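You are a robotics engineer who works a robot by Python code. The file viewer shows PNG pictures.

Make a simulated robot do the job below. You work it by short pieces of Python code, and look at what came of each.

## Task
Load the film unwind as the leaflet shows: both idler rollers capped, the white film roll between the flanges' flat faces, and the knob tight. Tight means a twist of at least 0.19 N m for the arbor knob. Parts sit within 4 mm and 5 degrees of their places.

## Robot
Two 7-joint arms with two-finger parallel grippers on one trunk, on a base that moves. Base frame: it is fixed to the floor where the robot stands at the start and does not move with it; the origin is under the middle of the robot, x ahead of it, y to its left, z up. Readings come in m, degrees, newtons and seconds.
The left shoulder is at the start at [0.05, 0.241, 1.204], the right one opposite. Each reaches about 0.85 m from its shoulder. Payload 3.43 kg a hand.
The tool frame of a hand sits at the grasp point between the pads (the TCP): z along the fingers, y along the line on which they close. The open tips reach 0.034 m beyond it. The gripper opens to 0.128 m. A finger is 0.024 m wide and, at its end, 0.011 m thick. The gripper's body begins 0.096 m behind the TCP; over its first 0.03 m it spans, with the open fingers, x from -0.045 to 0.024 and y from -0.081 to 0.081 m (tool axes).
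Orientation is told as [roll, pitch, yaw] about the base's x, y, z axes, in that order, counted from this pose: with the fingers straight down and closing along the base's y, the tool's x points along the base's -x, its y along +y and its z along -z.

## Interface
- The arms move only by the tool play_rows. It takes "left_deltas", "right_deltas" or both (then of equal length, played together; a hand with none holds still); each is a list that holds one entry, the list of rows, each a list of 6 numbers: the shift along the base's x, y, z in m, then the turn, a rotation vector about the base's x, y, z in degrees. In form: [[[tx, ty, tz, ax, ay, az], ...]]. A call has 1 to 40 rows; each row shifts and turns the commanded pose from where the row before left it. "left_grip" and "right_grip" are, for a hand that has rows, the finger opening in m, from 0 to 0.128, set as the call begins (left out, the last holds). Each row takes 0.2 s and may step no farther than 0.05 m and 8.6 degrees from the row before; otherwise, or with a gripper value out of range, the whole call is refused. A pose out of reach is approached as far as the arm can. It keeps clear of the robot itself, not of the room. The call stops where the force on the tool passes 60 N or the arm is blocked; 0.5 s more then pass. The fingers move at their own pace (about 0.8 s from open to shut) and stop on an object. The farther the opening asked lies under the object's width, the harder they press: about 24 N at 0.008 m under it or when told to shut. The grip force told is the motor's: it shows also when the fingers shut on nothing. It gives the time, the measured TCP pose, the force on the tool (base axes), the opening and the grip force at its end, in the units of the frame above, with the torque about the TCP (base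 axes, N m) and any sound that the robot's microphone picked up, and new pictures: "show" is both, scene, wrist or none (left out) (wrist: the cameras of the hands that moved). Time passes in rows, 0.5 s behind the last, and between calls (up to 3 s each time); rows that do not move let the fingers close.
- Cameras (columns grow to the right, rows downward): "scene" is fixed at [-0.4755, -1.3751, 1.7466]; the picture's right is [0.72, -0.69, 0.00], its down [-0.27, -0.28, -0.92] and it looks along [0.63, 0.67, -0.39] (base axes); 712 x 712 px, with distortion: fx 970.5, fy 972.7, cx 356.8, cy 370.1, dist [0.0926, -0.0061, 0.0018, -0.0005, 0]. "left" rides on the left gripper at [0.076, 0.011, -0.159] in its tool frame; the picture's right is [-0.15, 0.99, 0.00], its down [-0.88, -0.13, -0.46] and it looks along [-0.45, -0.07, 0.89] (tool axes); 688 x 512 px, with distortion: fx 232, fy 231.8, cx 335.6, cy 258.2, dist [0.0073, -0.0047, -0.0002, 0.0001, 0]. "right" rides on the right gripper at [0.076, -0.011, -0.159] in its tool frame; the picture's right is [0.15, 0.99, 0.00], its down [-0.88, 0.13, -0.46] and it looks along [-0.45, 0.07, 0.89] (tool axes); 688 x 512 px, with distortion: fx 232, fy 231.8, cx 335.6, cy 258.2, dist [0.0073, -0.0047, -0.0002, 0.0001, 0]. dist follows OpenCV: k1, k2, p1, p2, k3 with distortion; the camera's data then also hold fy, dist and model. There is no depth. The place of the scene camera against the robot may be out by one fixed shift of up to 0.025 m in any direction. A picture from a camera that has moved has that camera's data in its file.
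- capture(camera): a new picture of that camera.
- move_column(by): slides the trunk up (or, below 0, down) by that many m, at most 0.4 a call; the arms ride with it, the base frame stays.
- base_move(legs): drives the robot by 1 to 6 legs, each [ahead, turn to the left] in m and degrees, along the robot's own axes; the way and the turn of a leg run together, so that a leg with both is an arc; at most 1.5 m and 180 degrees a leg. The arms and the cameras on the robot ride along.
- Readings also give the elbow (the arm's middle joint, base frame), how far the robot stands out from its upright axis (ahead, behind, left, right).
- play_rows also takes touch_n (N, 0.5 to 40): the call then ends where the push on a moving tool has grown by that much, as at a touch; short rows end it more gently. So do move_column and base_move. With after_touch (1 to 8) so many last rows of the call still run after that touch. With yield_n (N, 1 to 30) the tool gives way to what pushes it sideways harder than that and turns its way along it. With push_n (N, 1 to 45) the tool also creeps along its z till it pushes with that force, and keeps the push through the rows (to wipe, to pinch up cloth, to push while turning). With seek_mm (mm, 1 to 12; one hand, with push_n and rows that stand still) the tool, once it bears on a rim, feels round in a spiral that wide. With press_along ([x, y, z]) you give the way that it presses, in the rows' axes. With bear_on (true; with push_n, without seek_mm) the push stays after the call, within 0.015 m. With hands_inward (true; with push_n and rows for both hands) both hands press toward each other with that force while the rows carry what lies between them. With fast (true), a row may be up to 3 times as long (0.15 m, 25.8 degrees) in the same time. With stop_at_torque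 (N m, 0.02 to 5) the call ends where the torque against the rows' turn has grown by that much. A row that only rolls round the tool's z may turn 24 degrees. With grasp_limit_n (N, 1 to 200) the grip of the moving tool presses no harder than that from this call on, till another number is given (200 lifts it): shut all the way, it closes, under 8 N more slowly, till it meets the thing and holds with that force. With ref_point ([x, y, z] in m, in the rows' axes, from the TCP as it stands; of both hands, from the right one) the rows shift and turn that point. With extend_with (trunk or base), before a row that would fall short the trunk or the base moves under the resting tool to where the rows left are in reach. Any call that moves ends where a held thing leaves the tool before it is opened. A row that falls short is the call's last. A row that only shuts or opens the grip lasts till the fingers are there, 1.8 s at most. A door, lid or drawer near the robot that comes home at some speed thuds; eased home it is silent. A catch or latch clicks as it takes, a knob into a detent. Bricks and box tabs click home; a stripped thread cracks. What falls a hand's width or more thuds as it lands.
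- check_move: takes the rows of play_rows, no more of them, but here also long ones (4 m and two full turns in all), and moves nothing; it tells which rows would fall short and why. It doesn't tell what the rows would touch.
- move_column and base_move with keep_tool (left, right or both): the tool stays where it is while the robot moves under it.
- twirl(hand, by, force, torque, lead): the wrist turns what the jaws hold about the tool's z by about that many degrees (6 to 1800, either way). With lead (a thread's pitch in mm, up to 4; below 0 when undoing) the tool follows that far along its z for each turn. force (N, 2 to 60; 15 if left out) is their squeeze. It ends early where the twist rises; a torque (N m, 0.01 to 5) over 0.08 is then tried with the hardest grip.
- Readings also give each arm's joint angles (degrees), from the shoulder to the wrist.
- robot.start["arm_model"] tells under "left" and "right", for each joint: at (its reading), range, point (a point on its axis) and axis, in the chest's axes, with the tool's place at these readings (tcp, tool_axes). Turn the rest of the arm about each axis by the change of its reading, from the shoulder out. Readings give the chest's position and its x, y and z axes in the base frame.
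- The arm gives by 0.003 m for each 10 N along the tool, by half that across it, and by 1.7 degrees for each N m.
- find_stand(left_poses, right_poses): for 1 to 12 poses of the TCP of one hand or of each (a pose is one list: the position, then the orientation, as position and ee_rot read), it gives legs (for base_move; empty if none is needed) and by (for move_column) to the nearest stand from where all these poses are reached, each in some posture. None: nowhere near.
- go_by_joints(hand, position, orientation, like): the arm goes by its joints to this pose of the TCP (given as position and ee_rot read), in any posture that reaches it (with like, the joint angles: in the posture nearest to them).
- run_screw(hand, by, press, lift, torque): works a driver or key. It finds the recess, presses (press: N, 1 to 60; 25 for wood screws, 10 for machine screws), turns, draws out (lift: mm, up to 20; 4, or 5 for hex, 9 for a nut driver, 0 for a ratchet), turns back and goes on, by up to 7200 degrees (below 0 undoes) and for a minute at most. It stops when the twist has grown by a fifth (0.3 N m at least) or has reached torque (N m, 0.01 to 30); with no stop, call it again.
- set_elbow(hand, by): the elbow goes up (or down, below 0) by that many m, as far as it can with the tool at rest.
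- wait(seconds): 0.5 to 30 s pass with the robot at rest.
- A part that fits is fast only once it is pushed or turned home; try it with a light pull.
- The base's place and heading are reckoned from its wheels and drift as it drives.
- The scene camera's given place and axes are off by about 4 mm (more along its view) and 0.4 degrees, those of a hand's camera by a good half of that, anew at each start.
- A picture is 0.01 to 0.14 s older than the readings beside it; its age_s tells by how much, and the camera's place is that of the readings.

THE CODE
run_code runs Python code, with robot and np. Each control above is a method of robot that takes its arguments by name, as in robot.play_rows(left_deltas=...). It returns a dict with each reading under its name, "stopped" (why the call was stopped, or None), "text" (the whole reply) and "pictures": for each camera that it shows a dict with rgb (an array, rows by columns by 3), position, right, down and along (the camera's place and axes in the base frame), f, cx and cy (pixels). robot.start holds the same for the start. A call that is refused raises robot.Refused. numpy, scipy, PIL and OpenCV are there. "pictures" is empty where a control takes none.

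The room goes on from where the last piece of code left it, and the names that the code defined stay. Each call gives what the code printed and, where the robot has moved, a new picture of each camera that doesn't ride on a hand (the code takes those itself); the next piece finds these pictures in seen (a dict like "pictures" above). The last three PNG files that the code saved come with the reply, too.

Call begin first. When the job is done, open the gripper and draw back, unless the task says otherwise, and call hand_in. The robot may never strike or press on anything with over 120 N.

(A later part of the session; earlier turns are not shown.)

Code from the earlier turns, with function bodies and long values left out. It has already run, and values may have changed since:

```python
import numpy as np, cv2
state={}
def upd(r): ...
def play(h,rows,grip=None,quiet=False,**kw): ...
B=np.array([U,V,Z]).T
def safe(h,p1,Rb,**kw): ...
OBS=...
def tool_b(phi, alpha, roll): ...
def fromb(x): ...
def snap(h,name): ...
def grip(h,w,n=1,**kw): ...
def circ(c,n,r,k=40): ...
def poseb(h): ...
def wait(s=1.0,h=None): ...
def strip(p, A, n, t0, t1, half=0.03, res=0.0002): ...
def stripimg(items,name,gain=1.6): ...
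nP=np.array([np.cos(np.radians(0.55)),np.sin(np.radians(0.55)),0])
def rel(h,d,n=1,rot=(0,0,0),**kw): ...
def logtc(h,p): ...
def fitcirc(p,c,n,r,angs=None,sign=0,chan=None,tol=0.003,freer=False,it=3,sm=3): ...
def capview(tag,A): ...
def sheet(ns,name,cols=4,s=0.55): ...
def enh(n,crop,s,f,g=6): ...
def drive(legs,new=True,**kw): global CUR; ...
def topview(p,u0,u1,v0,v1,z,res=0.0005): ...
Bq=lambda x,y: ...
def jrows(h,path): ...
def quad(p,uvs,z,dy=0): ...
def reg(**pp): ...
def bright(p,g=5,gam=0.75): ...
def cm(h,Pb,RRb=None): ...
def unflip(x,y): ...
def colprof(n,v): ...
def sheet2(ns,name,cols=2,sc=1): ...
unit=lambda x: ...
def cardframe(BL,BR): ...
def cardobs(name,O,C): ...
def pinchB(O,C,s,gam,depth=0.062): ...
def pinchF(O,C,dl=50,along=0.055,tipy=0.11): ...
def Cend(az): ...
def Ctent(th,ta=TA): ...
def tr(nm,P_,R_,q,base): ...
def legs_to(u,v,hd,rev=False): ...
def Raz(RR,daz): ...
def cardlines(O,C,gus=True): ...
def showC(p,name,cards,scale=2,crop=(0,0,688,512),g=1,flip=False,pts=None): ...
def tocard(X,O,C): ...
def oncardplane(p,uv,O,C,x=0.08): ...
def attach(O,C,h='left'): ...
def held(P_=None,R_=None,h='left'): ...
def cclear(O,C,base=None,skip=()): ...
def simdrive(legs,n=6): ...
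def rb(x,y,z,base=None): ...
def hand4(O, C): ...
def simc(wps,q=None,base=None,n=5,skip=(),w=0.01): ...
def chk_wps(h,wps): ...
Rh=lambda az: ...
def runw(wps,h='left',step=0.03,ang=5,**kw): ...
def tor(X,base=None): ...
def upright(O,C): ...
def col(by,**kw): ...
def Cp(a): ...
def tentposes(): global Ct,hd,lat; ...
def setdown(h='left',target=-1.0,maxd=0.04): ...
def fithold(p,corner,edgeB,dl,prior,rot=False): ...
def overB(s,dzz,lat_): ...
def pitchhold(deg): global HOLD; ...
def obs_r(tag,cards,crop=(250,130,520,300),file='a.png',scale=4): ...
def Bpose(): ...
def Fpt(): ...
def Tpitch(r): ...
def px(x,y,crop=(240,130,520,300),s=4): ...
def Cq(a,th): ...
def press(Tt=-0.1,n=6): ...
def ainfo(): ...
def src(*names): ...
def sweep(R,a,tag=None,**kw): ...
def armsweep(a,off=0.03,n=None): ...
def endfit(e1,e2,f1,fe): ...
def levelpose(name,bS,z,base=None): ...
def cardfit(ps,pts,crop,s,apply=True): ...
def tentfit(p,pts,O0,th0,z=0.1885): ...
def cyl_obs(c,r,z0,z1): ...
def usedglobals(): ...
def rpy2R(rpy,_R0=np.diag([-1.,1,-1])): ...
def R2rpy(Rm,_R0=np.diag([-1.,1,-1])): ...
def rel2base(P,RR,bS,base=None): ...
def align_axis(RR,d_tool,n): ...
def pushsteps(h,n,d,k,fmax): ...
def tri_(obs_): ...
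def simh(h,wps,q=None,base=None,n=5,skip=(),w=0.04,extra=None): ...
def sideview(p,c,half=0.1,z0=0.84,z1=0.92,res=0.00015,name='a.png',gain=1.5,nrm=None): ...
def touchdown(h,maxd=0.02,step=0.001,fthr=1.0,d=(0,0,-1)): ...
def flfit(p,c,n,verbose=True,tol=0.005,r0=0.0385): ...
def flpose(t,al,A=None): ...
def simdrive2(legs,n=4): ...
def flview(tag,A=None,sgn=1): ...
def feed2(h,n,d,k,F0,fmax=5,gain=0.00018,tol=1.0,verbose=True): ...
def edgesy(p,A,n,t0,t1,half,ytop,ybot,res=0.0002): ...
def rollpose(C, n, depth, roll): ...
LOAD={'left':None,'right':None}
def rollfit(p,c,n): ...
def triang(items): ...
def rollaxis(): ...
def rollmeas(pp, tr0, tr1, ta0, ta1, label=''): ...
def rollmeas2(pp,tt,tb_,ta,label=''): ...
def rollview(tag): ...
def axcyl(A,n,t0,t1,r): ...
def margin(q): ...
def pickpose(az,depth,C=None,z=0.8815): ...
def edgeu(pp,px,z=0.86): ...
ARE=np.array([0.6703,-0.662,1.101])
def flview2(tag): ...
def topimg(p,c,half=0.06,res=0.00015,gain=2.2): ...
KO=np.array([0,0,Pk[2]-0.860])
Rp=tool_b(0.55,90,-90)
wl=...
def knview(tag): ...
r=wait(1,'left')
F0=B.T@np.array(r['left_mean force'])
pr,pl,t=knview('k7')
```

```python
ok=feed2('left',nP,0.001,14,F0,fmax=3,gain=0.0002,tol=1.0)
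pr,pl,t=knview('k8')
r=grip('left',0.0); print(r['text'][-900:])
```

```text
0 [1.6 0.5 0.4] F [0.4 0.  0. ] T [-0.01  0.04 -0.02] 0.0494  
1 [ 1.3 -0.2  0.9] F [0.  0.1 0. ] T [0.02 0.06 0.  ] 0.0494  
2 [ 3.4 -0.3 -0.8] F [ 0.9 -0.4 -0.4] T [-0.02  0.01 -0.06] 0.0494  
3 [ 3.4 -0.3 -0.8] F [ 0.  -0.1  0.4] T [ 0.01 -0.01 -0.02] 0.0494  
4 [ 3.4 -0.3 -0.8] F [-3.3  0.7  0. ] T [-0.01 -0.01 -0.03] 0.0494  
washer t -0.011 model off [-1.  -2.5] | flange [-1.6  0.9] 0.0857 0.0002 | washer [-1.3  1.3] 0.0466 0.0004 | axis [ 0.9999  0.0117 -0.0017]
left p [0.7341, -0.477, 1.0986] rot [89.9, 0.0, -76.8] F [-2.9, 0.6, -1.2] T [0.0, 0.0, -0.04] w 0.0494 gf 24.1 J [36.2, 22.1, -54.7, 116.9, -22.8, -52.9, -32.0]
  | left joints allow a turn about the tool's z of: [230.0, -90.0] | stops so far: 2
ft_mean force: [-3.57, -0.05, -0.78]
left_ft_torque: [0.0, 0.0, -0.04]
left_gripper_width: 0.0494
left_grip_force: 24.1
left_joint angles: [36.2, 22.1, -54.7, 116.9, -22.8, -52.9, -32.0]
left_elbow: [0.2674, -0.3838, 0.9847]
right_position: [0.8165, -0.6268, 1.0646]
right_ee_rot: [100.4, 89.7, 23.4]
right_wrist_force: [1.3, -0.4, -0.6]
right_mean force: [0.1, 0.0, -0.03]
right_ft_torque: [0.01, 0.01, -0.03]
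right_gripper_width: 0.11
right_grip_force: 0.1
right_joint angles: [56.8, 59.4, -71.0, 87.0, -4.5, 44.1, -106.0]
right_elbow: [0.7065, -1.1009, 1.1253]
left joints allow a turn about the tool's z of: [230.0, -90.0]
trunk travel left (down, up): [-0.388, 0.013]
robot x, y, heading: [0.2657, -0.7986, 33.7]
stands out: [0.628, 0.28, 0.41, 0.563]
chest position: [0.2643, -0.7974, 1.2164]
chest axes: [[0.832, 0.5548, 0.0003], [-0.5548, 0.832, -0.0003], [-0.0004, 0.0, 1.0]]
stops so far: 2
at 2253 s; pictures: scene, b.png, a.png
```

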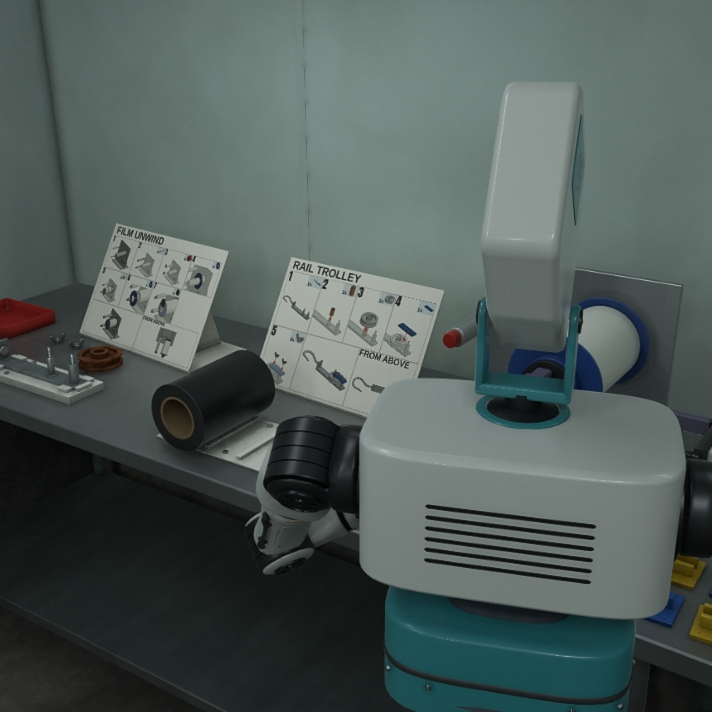

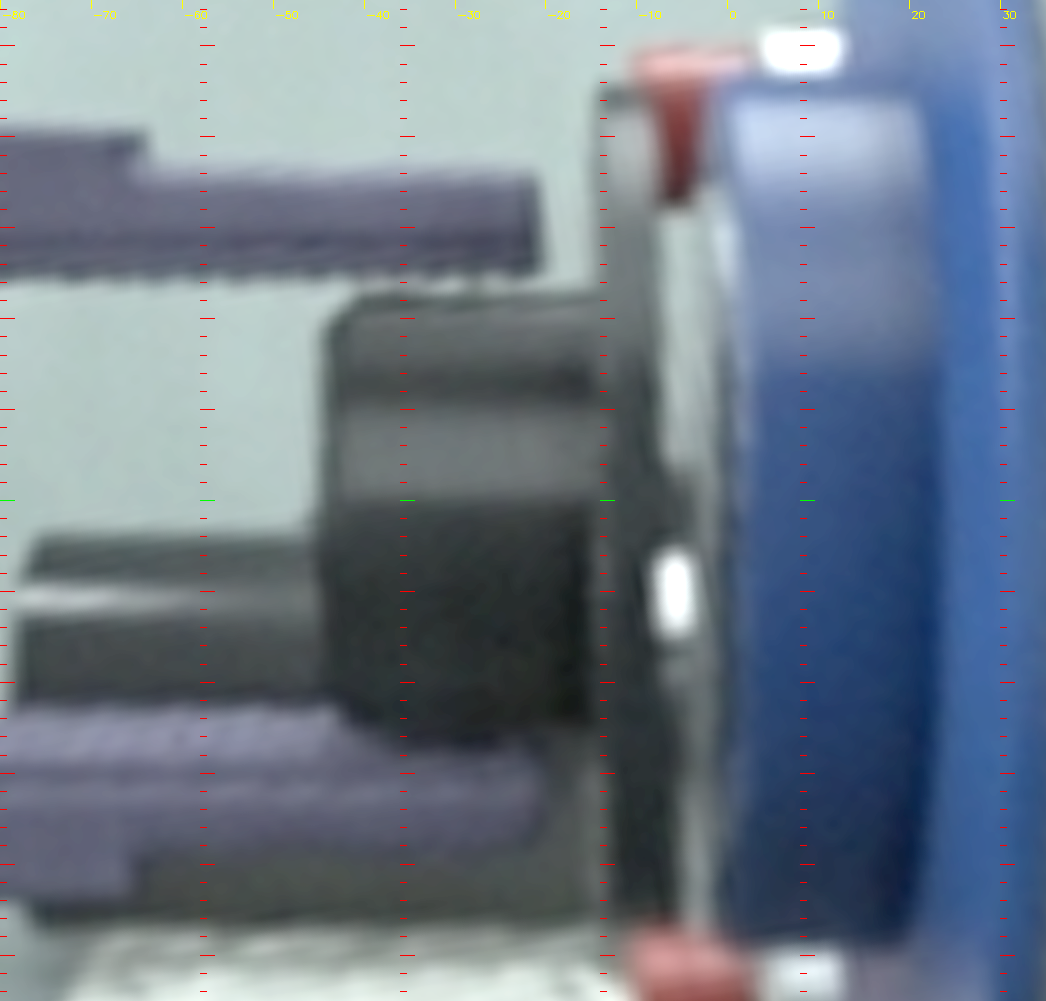

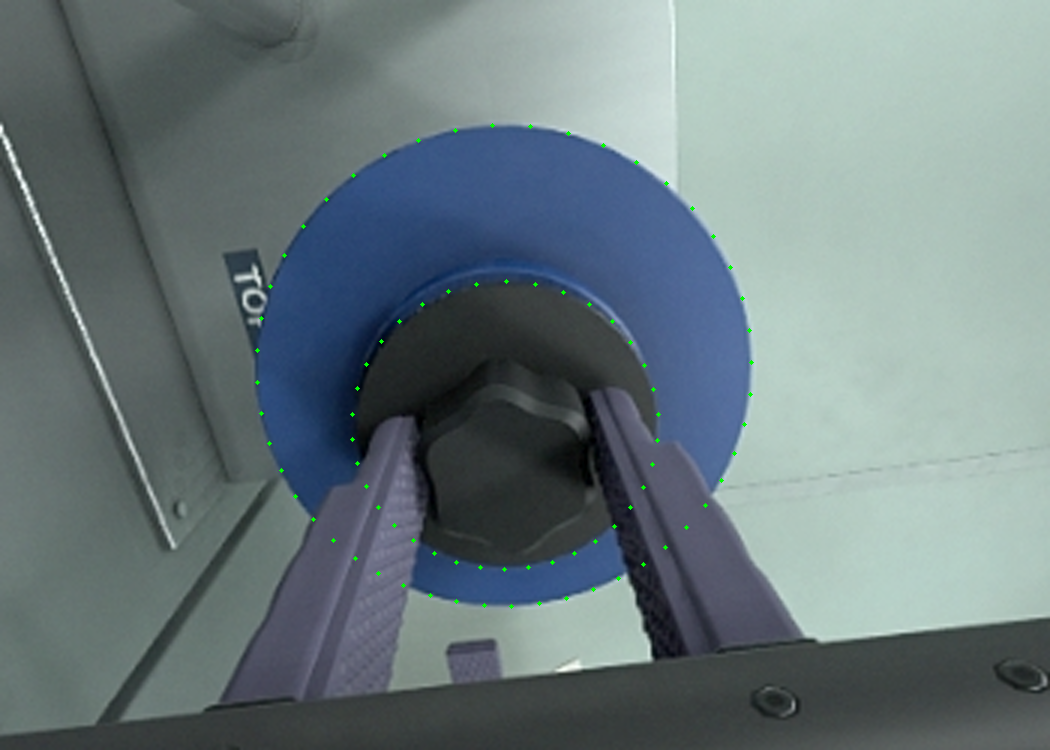

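```python
def rollsteps(h,deg,k,lead=0.0015,push=3.0,tmax=0.12,verbose=True,n=3):
    for i in range(k):
        P_,R_=poseb(h); ax=R_[:,2]
        r=play(h,[[*map(float,B@(ax*lead*deg/360/n)),*map(float,B@(ax*deg/n))]]*n,quiet=True,stop_at_torque=0.3); hd_=r.get('heard',''); st=r.get('stopped')
        r=robot.wait(seconds=0.5); upd(r); F=B.T@np.array(r[h+'_mean force'])-np.array([0,0,-1.2]); T=B.T@np.array(r[h+'_ft_torque']); P_,R_=poseb(h)
        if verbose: print(i,'t %.1f'%((P_+R_@KO-ARE)@nP*1000),'xa %.0f'%np.degrees(np.arctan2(R_[2,0],R_[1,0])),'F',np.round(F,1),'T',np.round(T,2),r[h+'_gripper_width'],'J',np.round(state[h+'_joint angles']),hd_,r.get('heard',''),st or '')
        if st or -T@ax>tmax: return False
        Fl=F-nP*(F@nP); d=Fl*0.0002*(np.linalg.norm(Fl)>1.5)+nP*np.clip((push+F@nP)*0.0002,-0.001,0.0006)*(abs(push+F@nP)>1.2)
        if np.linalg.norm(d)>0: play(h,[[*map(float,B@d),0,0,0]],quiet=True)
    return True
rollsteps('left',30,4)
pr=snap('right','k9R'); stripimg([strip(pr,ARE,nP,-0.08,0.035,half=0.055,res=0.00011)],'b.png',gain=1.7)
```

```text
0 t -11.0 xa 30 F [-3.2  0.8  2.1] T [-0.08  0.12  0.01] 0.0494 J [ 45.  27. -64. 117. -24. -56. -51.]   
1 t -10.9 xa 60 F [-1.9 -1.   3.3] T [-0.01 -0.1   0.  ] 0.0494 J [ 54.  30. -74. 117. -24. -60. -71.]   
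2 t -10.7 xa 90 F [-2.6 -3.2  1.3] T [-0.03 -0.16  0.05] 0.0494 J [ 62.  31. -83. 117. -23. -63. -94.]   
3 t -10.7 xa 120 F [ 0.1 -3.9 -0.6] T [-0.   -0.02  0.07] 0.0494 J [  72.   31.  -94.  117.  -21.  -66. -115.]
at 2260 s; pictures: scene, b.png
```

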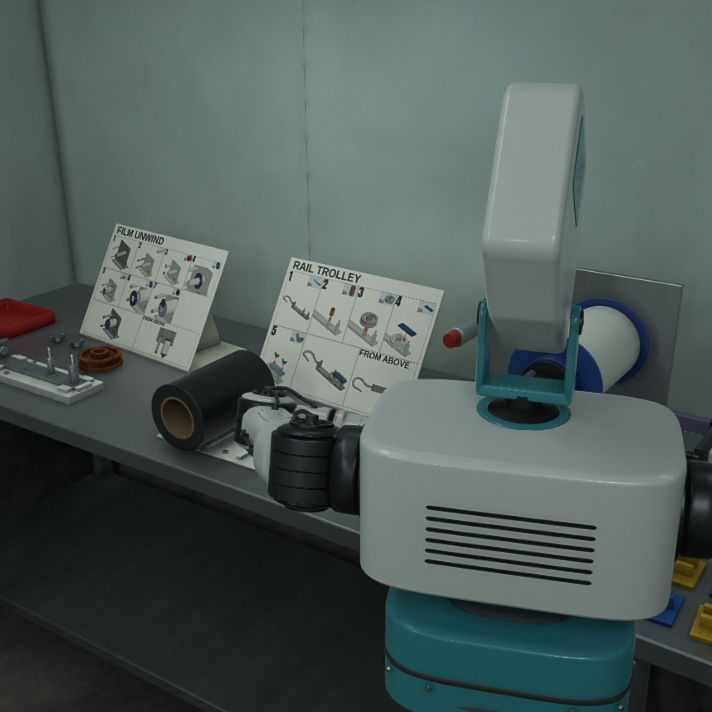

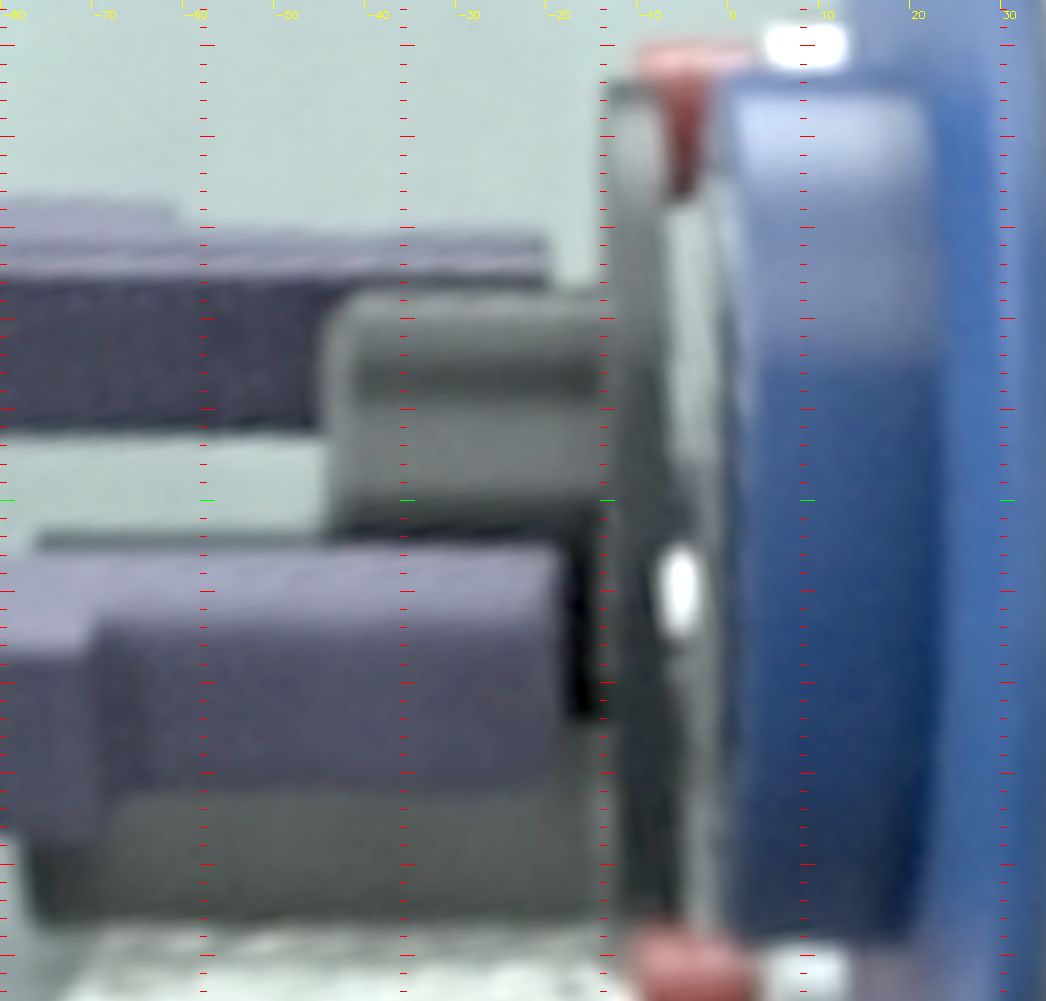

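```python
rollsteps('left',25,2)
for i in range(6):
    play('left',[[*map(float,B@(-nP*0.0007)),0,0,0]],quiet=True); r=robot.wait(seconds=0.5); upd(r); F=B.T@np.array(r['left_mean force']); P_,R_=poseb('left')
    print('t %.1f'%((P_+R_@KO-ARE)@nP*1000),np.round(F,1))
    if F@nP>2.5: break
play('left',[[*map(float,B@(nP*0.001)),0,0,0]],quiet=True); wait(0.5,'left')
```

```text
0 t -10.6 xa 145 F [-2.  -4.3 -0.2] T [-0.03 -0.09  0.02] 0.0494 J [  79.   30. -101.  117.  -20.  -69. -134.]   
1 t -10.1 xa 170 F [-1.3 -2.6 -0.7] T [-0.04 -0.09  0.01] 0.0494 J [  86.   29. -109.  117.  -18.  -71. -152.]   
t -10.1 [-0.1 -1.6 -1.3]
t -10.1 [-0.4 -0.8 -3. ]
t -10.1 [-0.8 -0.2 -3.7]
t -10.1 [ 1.1  0.3 -3.7]
t -10.1 [ 4.3 -0.1 -3.7]
left P [ 0.6154 -0.6659  1.1001] F [ 2.77 -0.25 -3.9 ] T [-0.033  0.038  0.04 ] w 0.0494 gf 23.9
at 2268 s; pictures: scene
```

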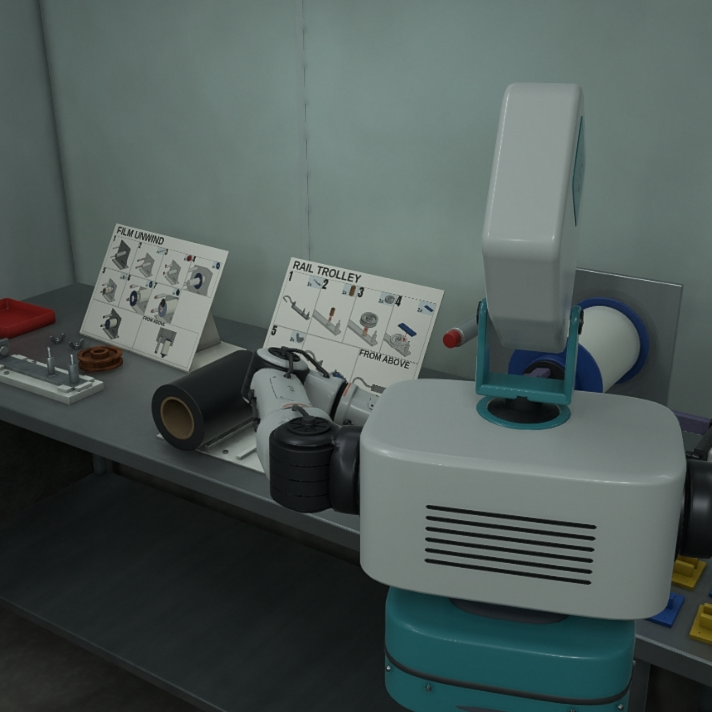

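```python
play('left',[[*map(float,B@(nP*0.001+np.array([0,0,-0.0007]))),0,0,0]],quiet=True)
grip('left',0.062,2); wait(0.5,'left')
P_,R_=poseb('left'); ax=R_[:,2]
r=play('left',[[0,0,0,*map(float,B@(-ax*10))]]*17,quiet=True); wait(0.5,'left')
Pc=np.array([0.6175,-0.6646,1.0992])
for i in range(2):
    r=safe('left',fromb(Pc),B@Rp,quiet=True,step=0.005,ang=3); wait(0.5,'left')
pr=snap('right','k10R'); pl=snap('left','k10L'); stripimg([strip(pr,ARE,nP,-0.08,0.035,half=0.055,res=0.00011)],'b.png',gain=1.7)
P_,R_=poseb('left')
ck,rk,ek=fitcirc(pl,ARE+nP*(-0.015),nP,0.0466,chan=[-1,0,1],sign=1,freer=False,tol=0.003,angs=[(-65,65)]); print(R_.T@(ck-P_))
showC(pl,'a.png',[],scale=5,g=2,crop=(240,150,440,300))
```

```text
left p [0.7356, -0.479, 1.1003] rot [-90.0, 9.9, 103.1] F [0.2, 0.0, -0.1] T [0.01, 0.0, 0.04] w 0.0618 gf 0.1 J [86.3, 28.6, -108.6, 116.8, -18.5, -70.9, -152.5]
  | left joints allow a turn about the tool's z of: [60.0, -260.0] | stops so far: 2
left P [ 0.6156 -0.6659  1.1006] F [-0.23  0.11 -0.15] T [-0.016 -0.027 -0.02 ] w 0.0618 gf 0.1 
left P [ 0.6156 -0.665   1.1009] F [-0.33  0.26 -0.12] T [-0.007 -0.029 -0.01 ] w 0.0618 gf 0.1 
left P [ 0.6169 -0.6653  1.0986] F [0.24 0.16 0.15] T [-0.01   0.002  0.02 ] w 0.0618 gf 0.2 
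left P [ 0.6182 -0.6656  1.1009] F [0.07 0.07 0.11] T [0.002 0.01  0.   ] w 0.0618 gf 0.1 
[0.0011 0.001  0.0371]
at 2277 s; pictures: scene, b.png, a.png
```

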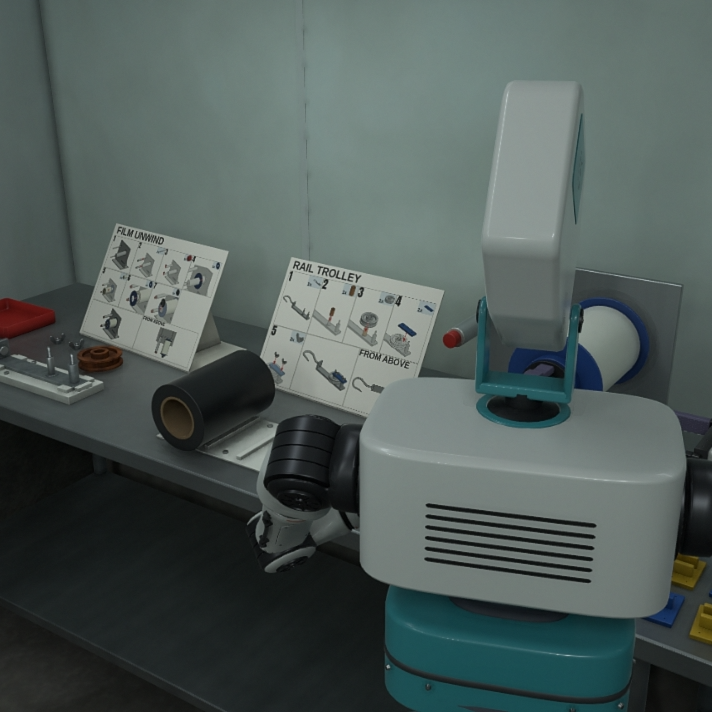

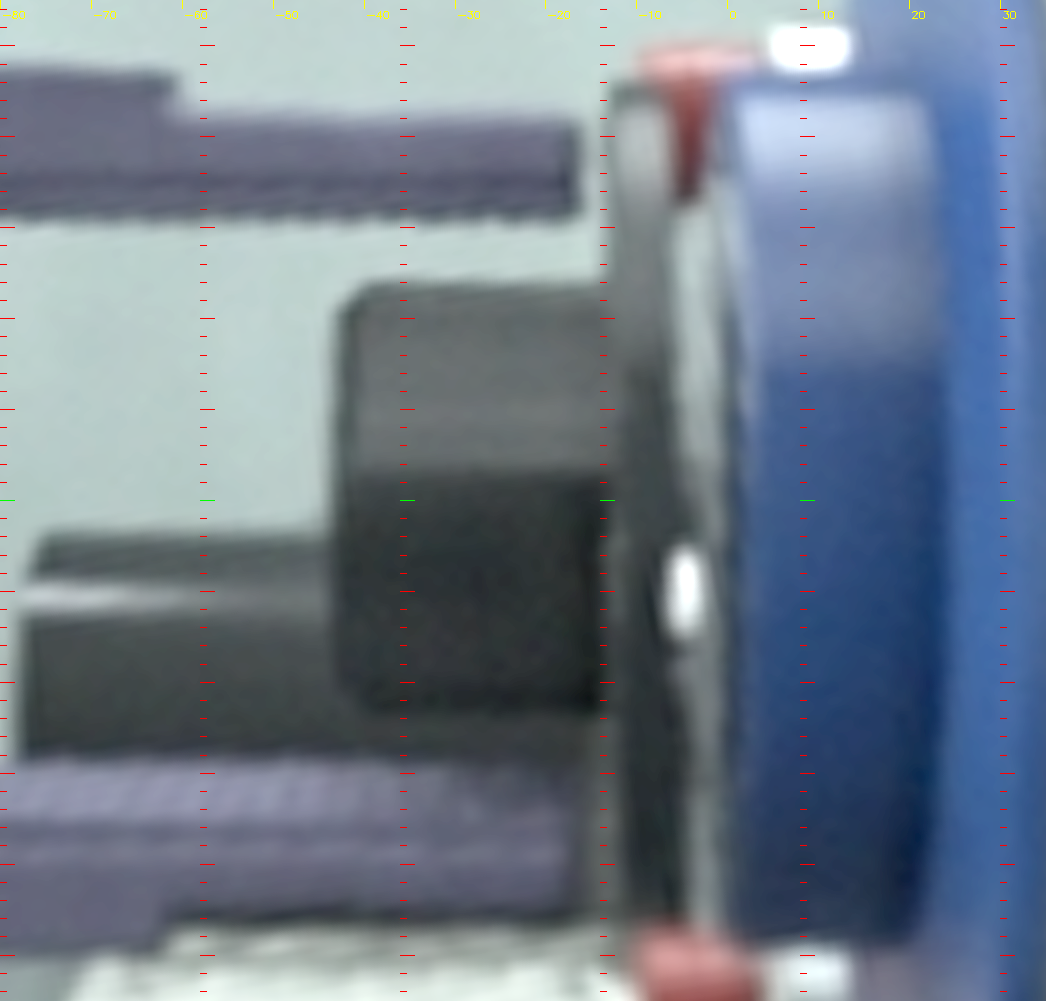

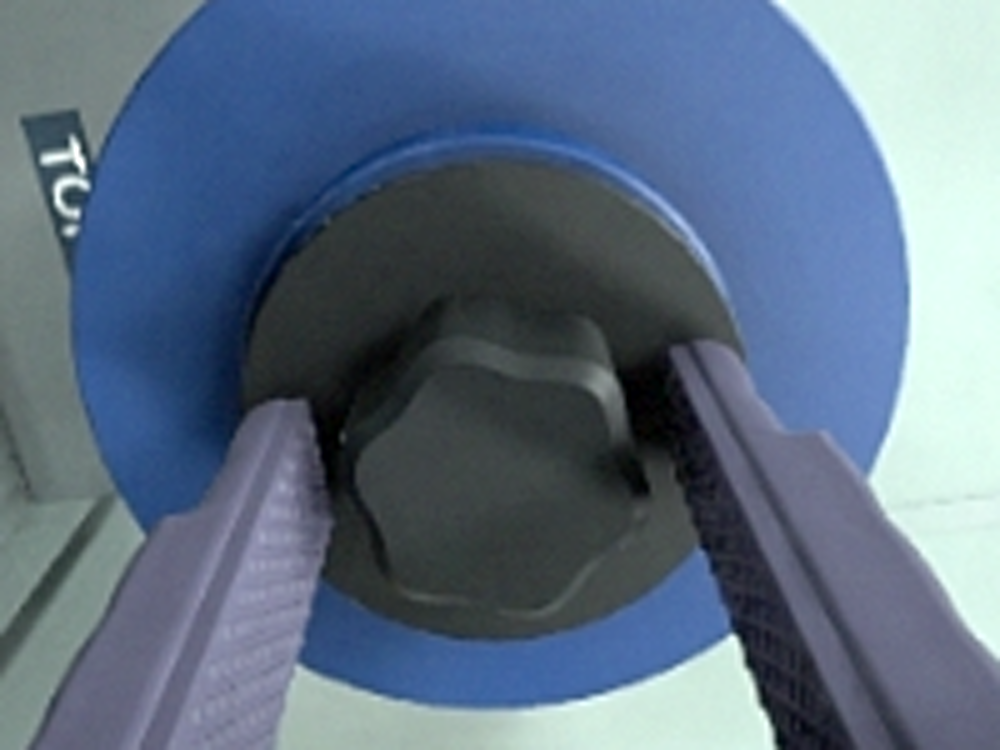

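```python
r=robot.twirl(hand='left',by=720,force=15,lead=1.5); upd(r); print(r['text'][:700]); wait(0.5,'left')
pr=snap('right','k11R'); pl=snap('left','k11L'); stripimg([strip(pr,ARE,nP,-0.08,0.035,half=0.055,res=0.00011)],'b.png',gain=1.7)
P_,R_=poseb('left'); print(np.degrees(np.arctan2(R_[2,0],R_[1,0])),state['left_joint angles'])
```

```text
clock: 2317.4
left_position: [0.7405, -0.4764, 1.1007]
left_ee_rot: [-90.2, -0.3, 103.5]
left_wrist_force: [-0.2, 0.4, 1.0]
left_mean force: [0.03, -0.03, -0.03]
left_ft_torque: [-0.03, 0.0, 0.0]
left_gripper_width: 0.0735
left_grip_force: 0.2
left_joint angles: [87.0, 27.8, -109.2, 115.4, -18.1, -70.8, -161.9]
left_elbow: [0.3388, -0.3043, 1.1924]
right_position: [0.8172, -0.6268, 1.0648]
right_ee_rot: [102.4, 89.7, 25.4]
right_wrist_force: [-0.4, 0.4, 0.2]
right_mean force: [0.17, -0.23, 0.19]
right_ft_torque: [-0.01, 0.01, 0.03]
right_gripper_width: 0.11
right_grip_force: 0.0
right_joint angles: [57.1, 59.5, -71.0, 87.2, -4.5, 44.0, -105.7]
right_elbow: [0.7076, -1.1029, 1.1247]
trunk tra
left P [ 0.6208 -0.6645  1.1007] F [-0.16  0.33 -0.02] T [-0.022 -0.005  0.   ] w 0.0735 gf 0.1 
-179.6999569514559 [87.0, 27.8, -109.2, 115.4, -18.1, -70.8, -161.9]
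at 2318 s; pictures: scene, b.png
```

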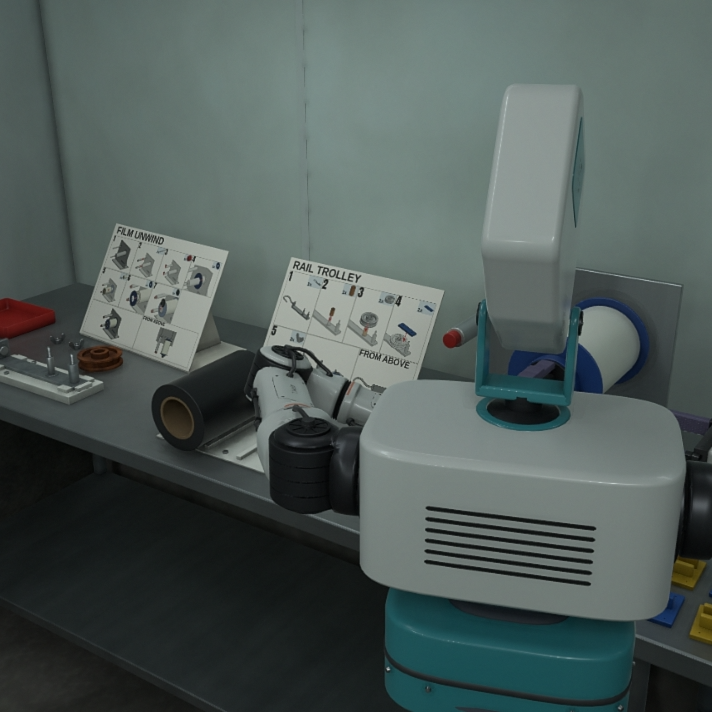

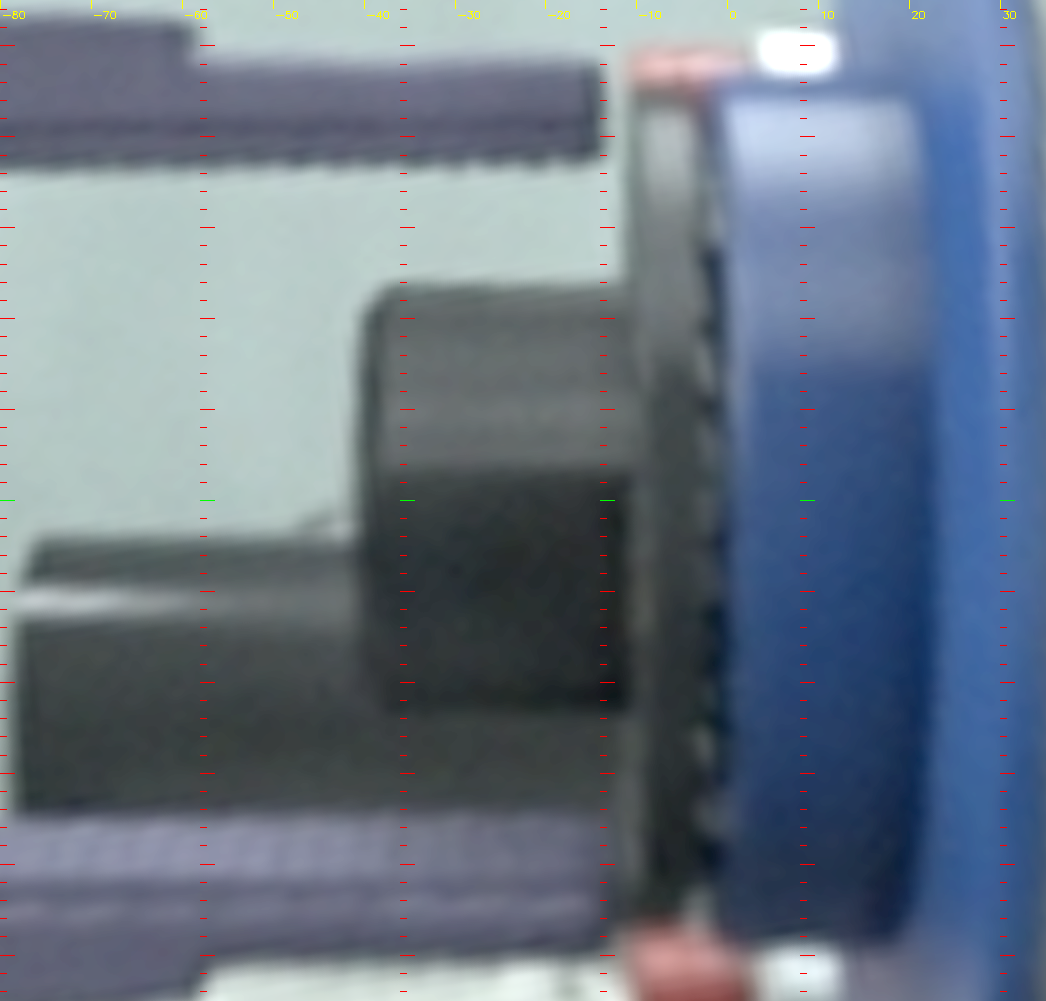

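```python
print(r['text'][700:])
r=robot.twirl(hand='left',by=1080,force=15,lead=1.5,torque=0.28); upd(r); print(r['text'][700:]); wait(0.5,'left')
pr=snap('right','k12R'); pl=snap('left','k12L'); stripimg([strip(pr,ARE,nP,-0.08,0.035,half=0.055,res=0.00011)],'b.png',gain=1.7)
P_,R_=poseb('left'); print(np.degrees(np.arctan2(R_[2,0],R_[1,0])),state['left_joint angles'])
```

```text
vel left (down, up): [-0.388, 0.013]
robot x, y, heading: [0.2657, -0.7986, 33.7]
stands out: [0.629, 0.28, 0.433, 0.564]
chest position: [0.2655, -0.7981, 1.2139]
chest axes: [[0.832, 0.5547, 0.0], [-0.5547, 0.832, 0.0], [0.0, 0.0, 1.0]]
stops so far: 2
fingers rolled: 720.0
strokes: 5
avel left (down, up): [-0.385, 0.016]
robot x, y, heading: [0.2657, -0.7986, 33.7]
stands out: [0.629, 0.28, 0.44, 0.564]
chest position: [0.2655, -0.7981, 1.2139]
chest axes: [[0.832, 0.5547, 0.0], [-0.5547, 0.832, 0.0], [0.0, 0.0, 1.0]]
stops so far: 2
fingers rolled: 161.0
strokes: 3
stopped: the twist at the wrist rose to the torque asked for
left P [ 0.6229 -0.6642  1.0988] F [0.07 0.03 0.33] T [0.002 0.01  0.02 ] w 0.0734 gf 0.1 
131.4999962531886 [75.7, 30.3, -97.2, 115.1, -21.3, -66.4, -122.9]
at 2342 s; pictures: scene, b.png
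```

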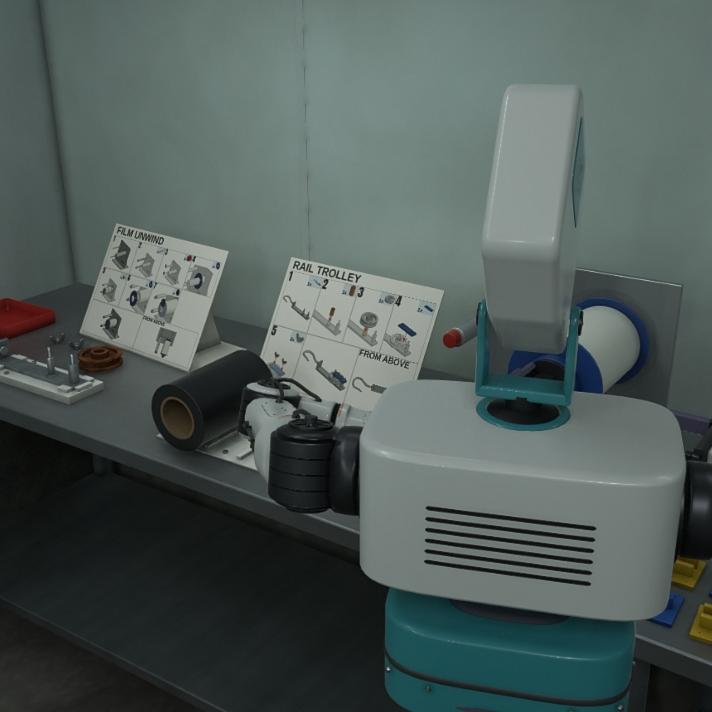

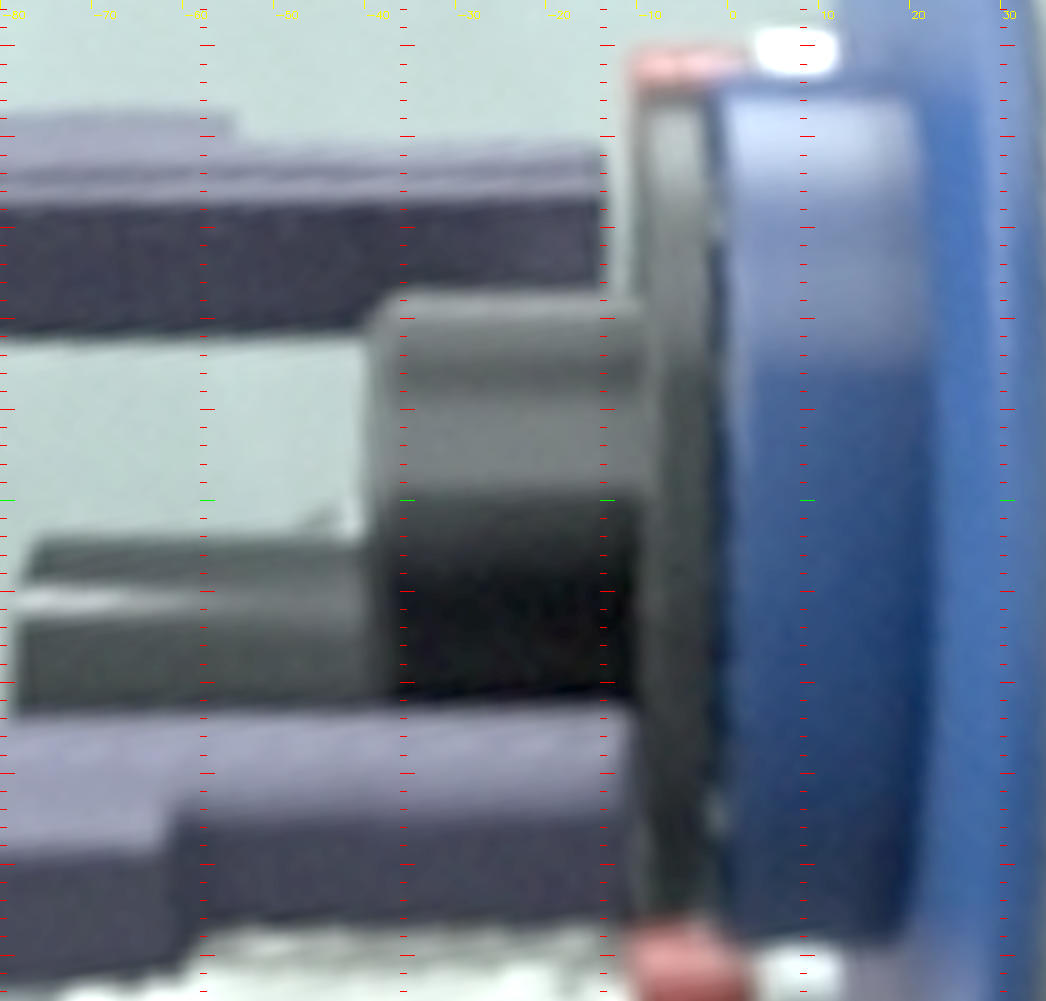

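```python
def meanT(h,n=6):
    Ts=[];Fs=[]
    for i in range(n):
        r=robot.wait(seconds=0.5); upd(r); Ts.append(B.T@np.array(r[h+'_ft_torque'])); Fs.append(B.T@np.array(r[h+'_mean force']))
    return np.mean(Ts,0),np.mean(Fs,0),r
T00,F00,_=meanT('left',8); print('open',np.round(T00,3),np.round(F00,1))
grip('left',0.0,3)
def xa_():
    R_=poseb('left')[1]; return np.degrees(np.arctan2(R_[2,0],R_[1,0]))
T,F,r=meanT('left'); print('shut xa %.2f'%xa_(),np.round(T,3),np.round(F,1))
for i in range(14):
    ax=poseb('left')[1][:,2]
    r=play('left',[[0,0,0,*map(float,B@(ax*0.4))]],quiet=True); hd_=r.get('heard','')
    T,F,r=meanT('left',5); tw=-(T-T00)@ax; print(i,'xa %.2f twist %.3f'%(xa_(),tw),np.round(F,1),hd_)
    if tw>0.255: break
```

```text
open [ 0.004 -0.006  0.016] [ 0.  -0.  -0.1]
left p [0.7424, -0.4756, 1.0989] rot [-90.8, 48.5, 102.5] F [0.1, -0.5, 0.7] T [-0.03, 0.04, -0.05] w 0.0478 gf 24.1 J [75.7, 30.3, -97.2, 115.1, -21.3, -66.4, -122.9]
  | left joints allow a turn about the tool's z of: [100.0, -230.0] | stops so far: 2
shut xa 131.50 [ 0.005 -0.003 -0.015] [-0.  0. -0.]
0 xa 131.40 twist 0.225 [ 0.1 -0.2 -0.1] 
1 xa 131.60 twist 0.350 [-0.1 -0.2  0.2]
at 2356 s; pictures: scene
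```

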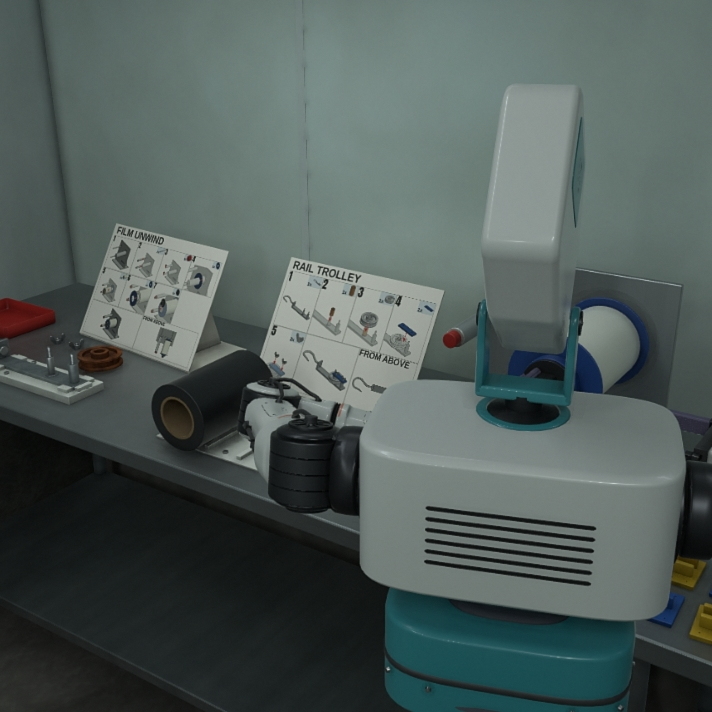

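```python
grip('left',0.08,3); wait(0.5,'left')
rel('left',-nP*0.02,4); rel('left',-nP*0.05,4)
LOAD['left']=None
OBS['knobM']=axcyl(ARE,nP,-0.04,0.0,0.047)
P_,R_=poseb('left'); r=play('left',[[0,0,0,*map(float,B@(-R_[:,2]*10.1))]]*13,quiet=True)
rel('left',-nP*0.03+np.array([0,0.03,0]),3)
rel('right',(0.012,0.03,-0.03),3); wait(0.5,'right')
pr=snap('right','v1R'); pl=snap('left','v1L')
stripimg([strip(pr,ARE,nP,-0.06,0.06,half=0.095,res=0.00016)],'b.png',gain=1.7)
showC(pl,'a.png',[],scale=2,g=1.3)
```

```text
left p [0.7424, -0.4756, 1.099] rot [-90.3, 47.8, 102.8] F [-0.5, -0.5, 1.2] T [0.02, 0.0, -0.01] w 0.08 gf 0.0 J [76.1, 30.4, -97.4, 115.2, -20.8, -66.3, -123.7]
  | left joints allow a turn about the tool's z of: [100.0, -230.0] | stops so far: 2
left P [ 0.6229 -0.6641  1.099 ] F [-0.25  0.12  0.19] T [ 0.015 -0.024  0.   ] w 0.08 gf 0.2 
left P [ 0.6015 -0.6644  1.0987] F [-0.5  0.1 -0.5] T [-0.03 -0.02 -0.01] w 0.08  
left P [ 0.5534 -0.6645  1.1003] F [-0.3  0.4  0.1] T [-0.01 -0.02  0.  ] w 0.08  
left P [ 0.5239 -0.6349  1.1007] F [-0.   0.4 -0.2] T [-0.02 -0.01  0.02] w 0.08  
right P [ 0.6751 -0.7974  1.0346] F [ 0.  -0.4  0.5] T [-0.01  0.02 -0.02] w 0.11  
right P [ 0.6752 -0.7974  1.0346] F [-0.08 -0.27 -0.17] T [0.024 0.015 0.04 ] w 0.11 gf 0.1
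at 2367 s; pictures: scene, b.png, a.png
```

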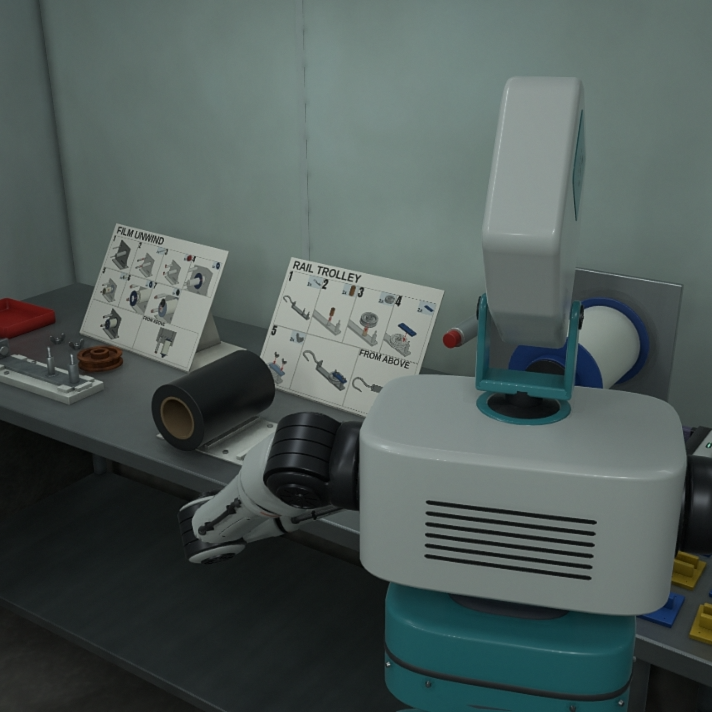

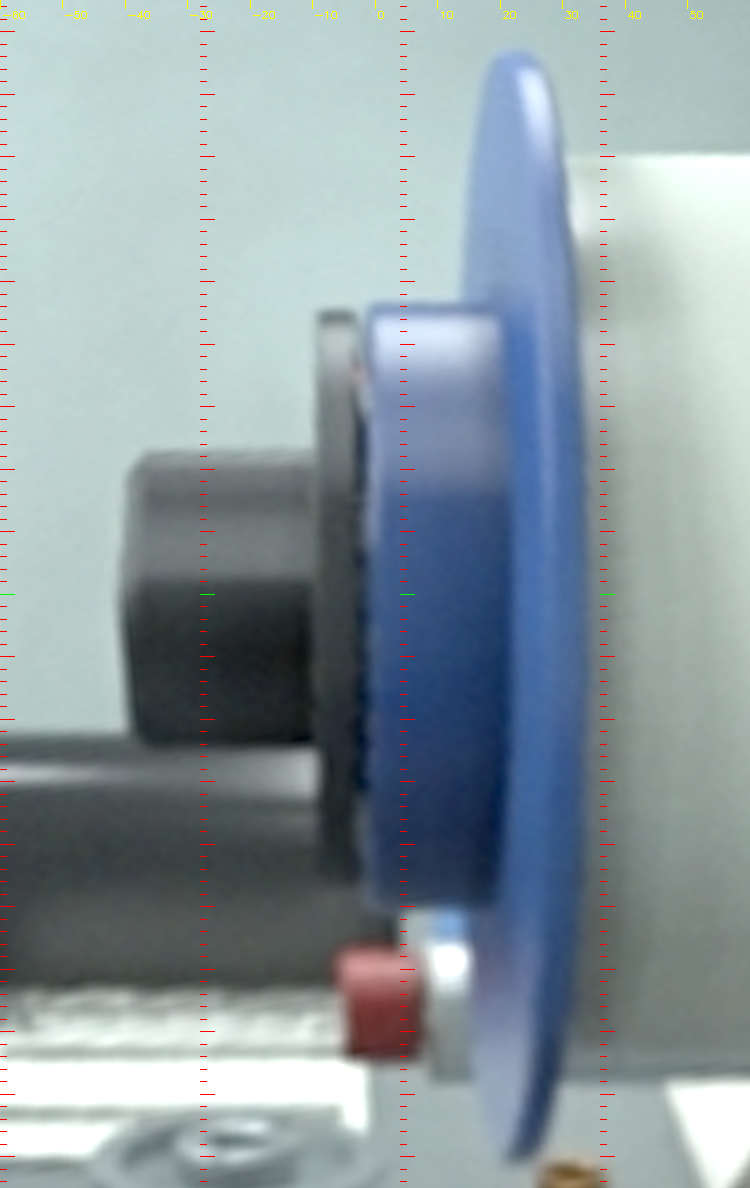

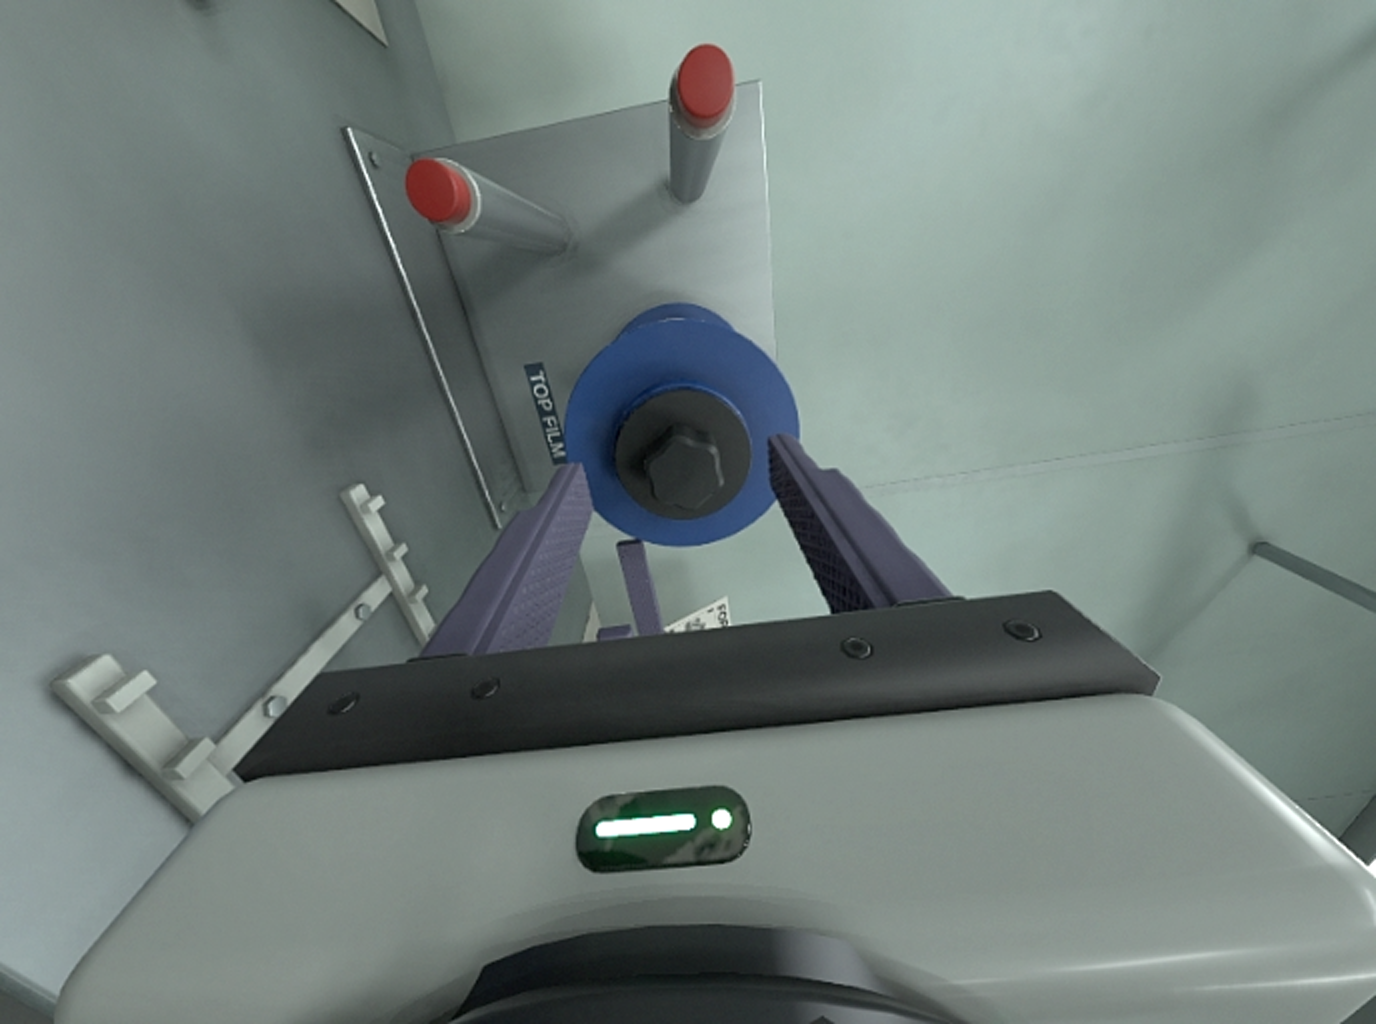

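```python
Rm=tool_b(90.55,90,0)
wr_=[(np.array([0.68,-0.86,1.04]),Rm),(np.array([0.78,-0.86,1.04]),tool_b(80,90,0))]
simh('right',wr_,w=0.11); chk_wps('right',wr_)
runw(wr_,h='right',step=0.02); wait(0.5,'right')
pr=snap('right','v2R')
showC(pr,'a.png',[],scale=2,g=1.2)
stripimg([strip(pr,ARE,nP,-0.06,0.31,half=0.1,res=0.00028)],'b.png',gain=1.4)
```

```text
[ 0.68 -0.86  1.04] arm ('flO', 0.052, 'tip') load  e 0.0 [  54.   59.  -70.   79.   -4.   52. -109.] elb [ 0.45 -1.27  1.12]
[ 0.78 -0.86  1.04] arm ('flO', 0.077, 'tip') load  e 0.0 [  59.   49.  -70.   60.   -4.   52. -107.] elb [ 0.48 -1.22  1.11]
every row is in reach
   [  53.   59.  -69.   79.   -5.   52. -108.] elb [ 0.448  -1.267   1.1205] [('flO', 0.094, 'tip'), ('roll', 0.101, 'tip')]
   [  59.   48.  -69.   59.   -5.   52. -107.] elb [ 0.4779 -1.2171  1.1134] [('flO', 0.078, 'tip'), ('roll', 0.089, 'tip')]
right P [ 0.7827 -0.8588  1.0415] F [ 0.44 -0.31  0.07] T [ 0.014  0.017 -0.01 ] w 0.11 gf 0.1
at 2370 s; pictures: scene, a.png, b.png
```

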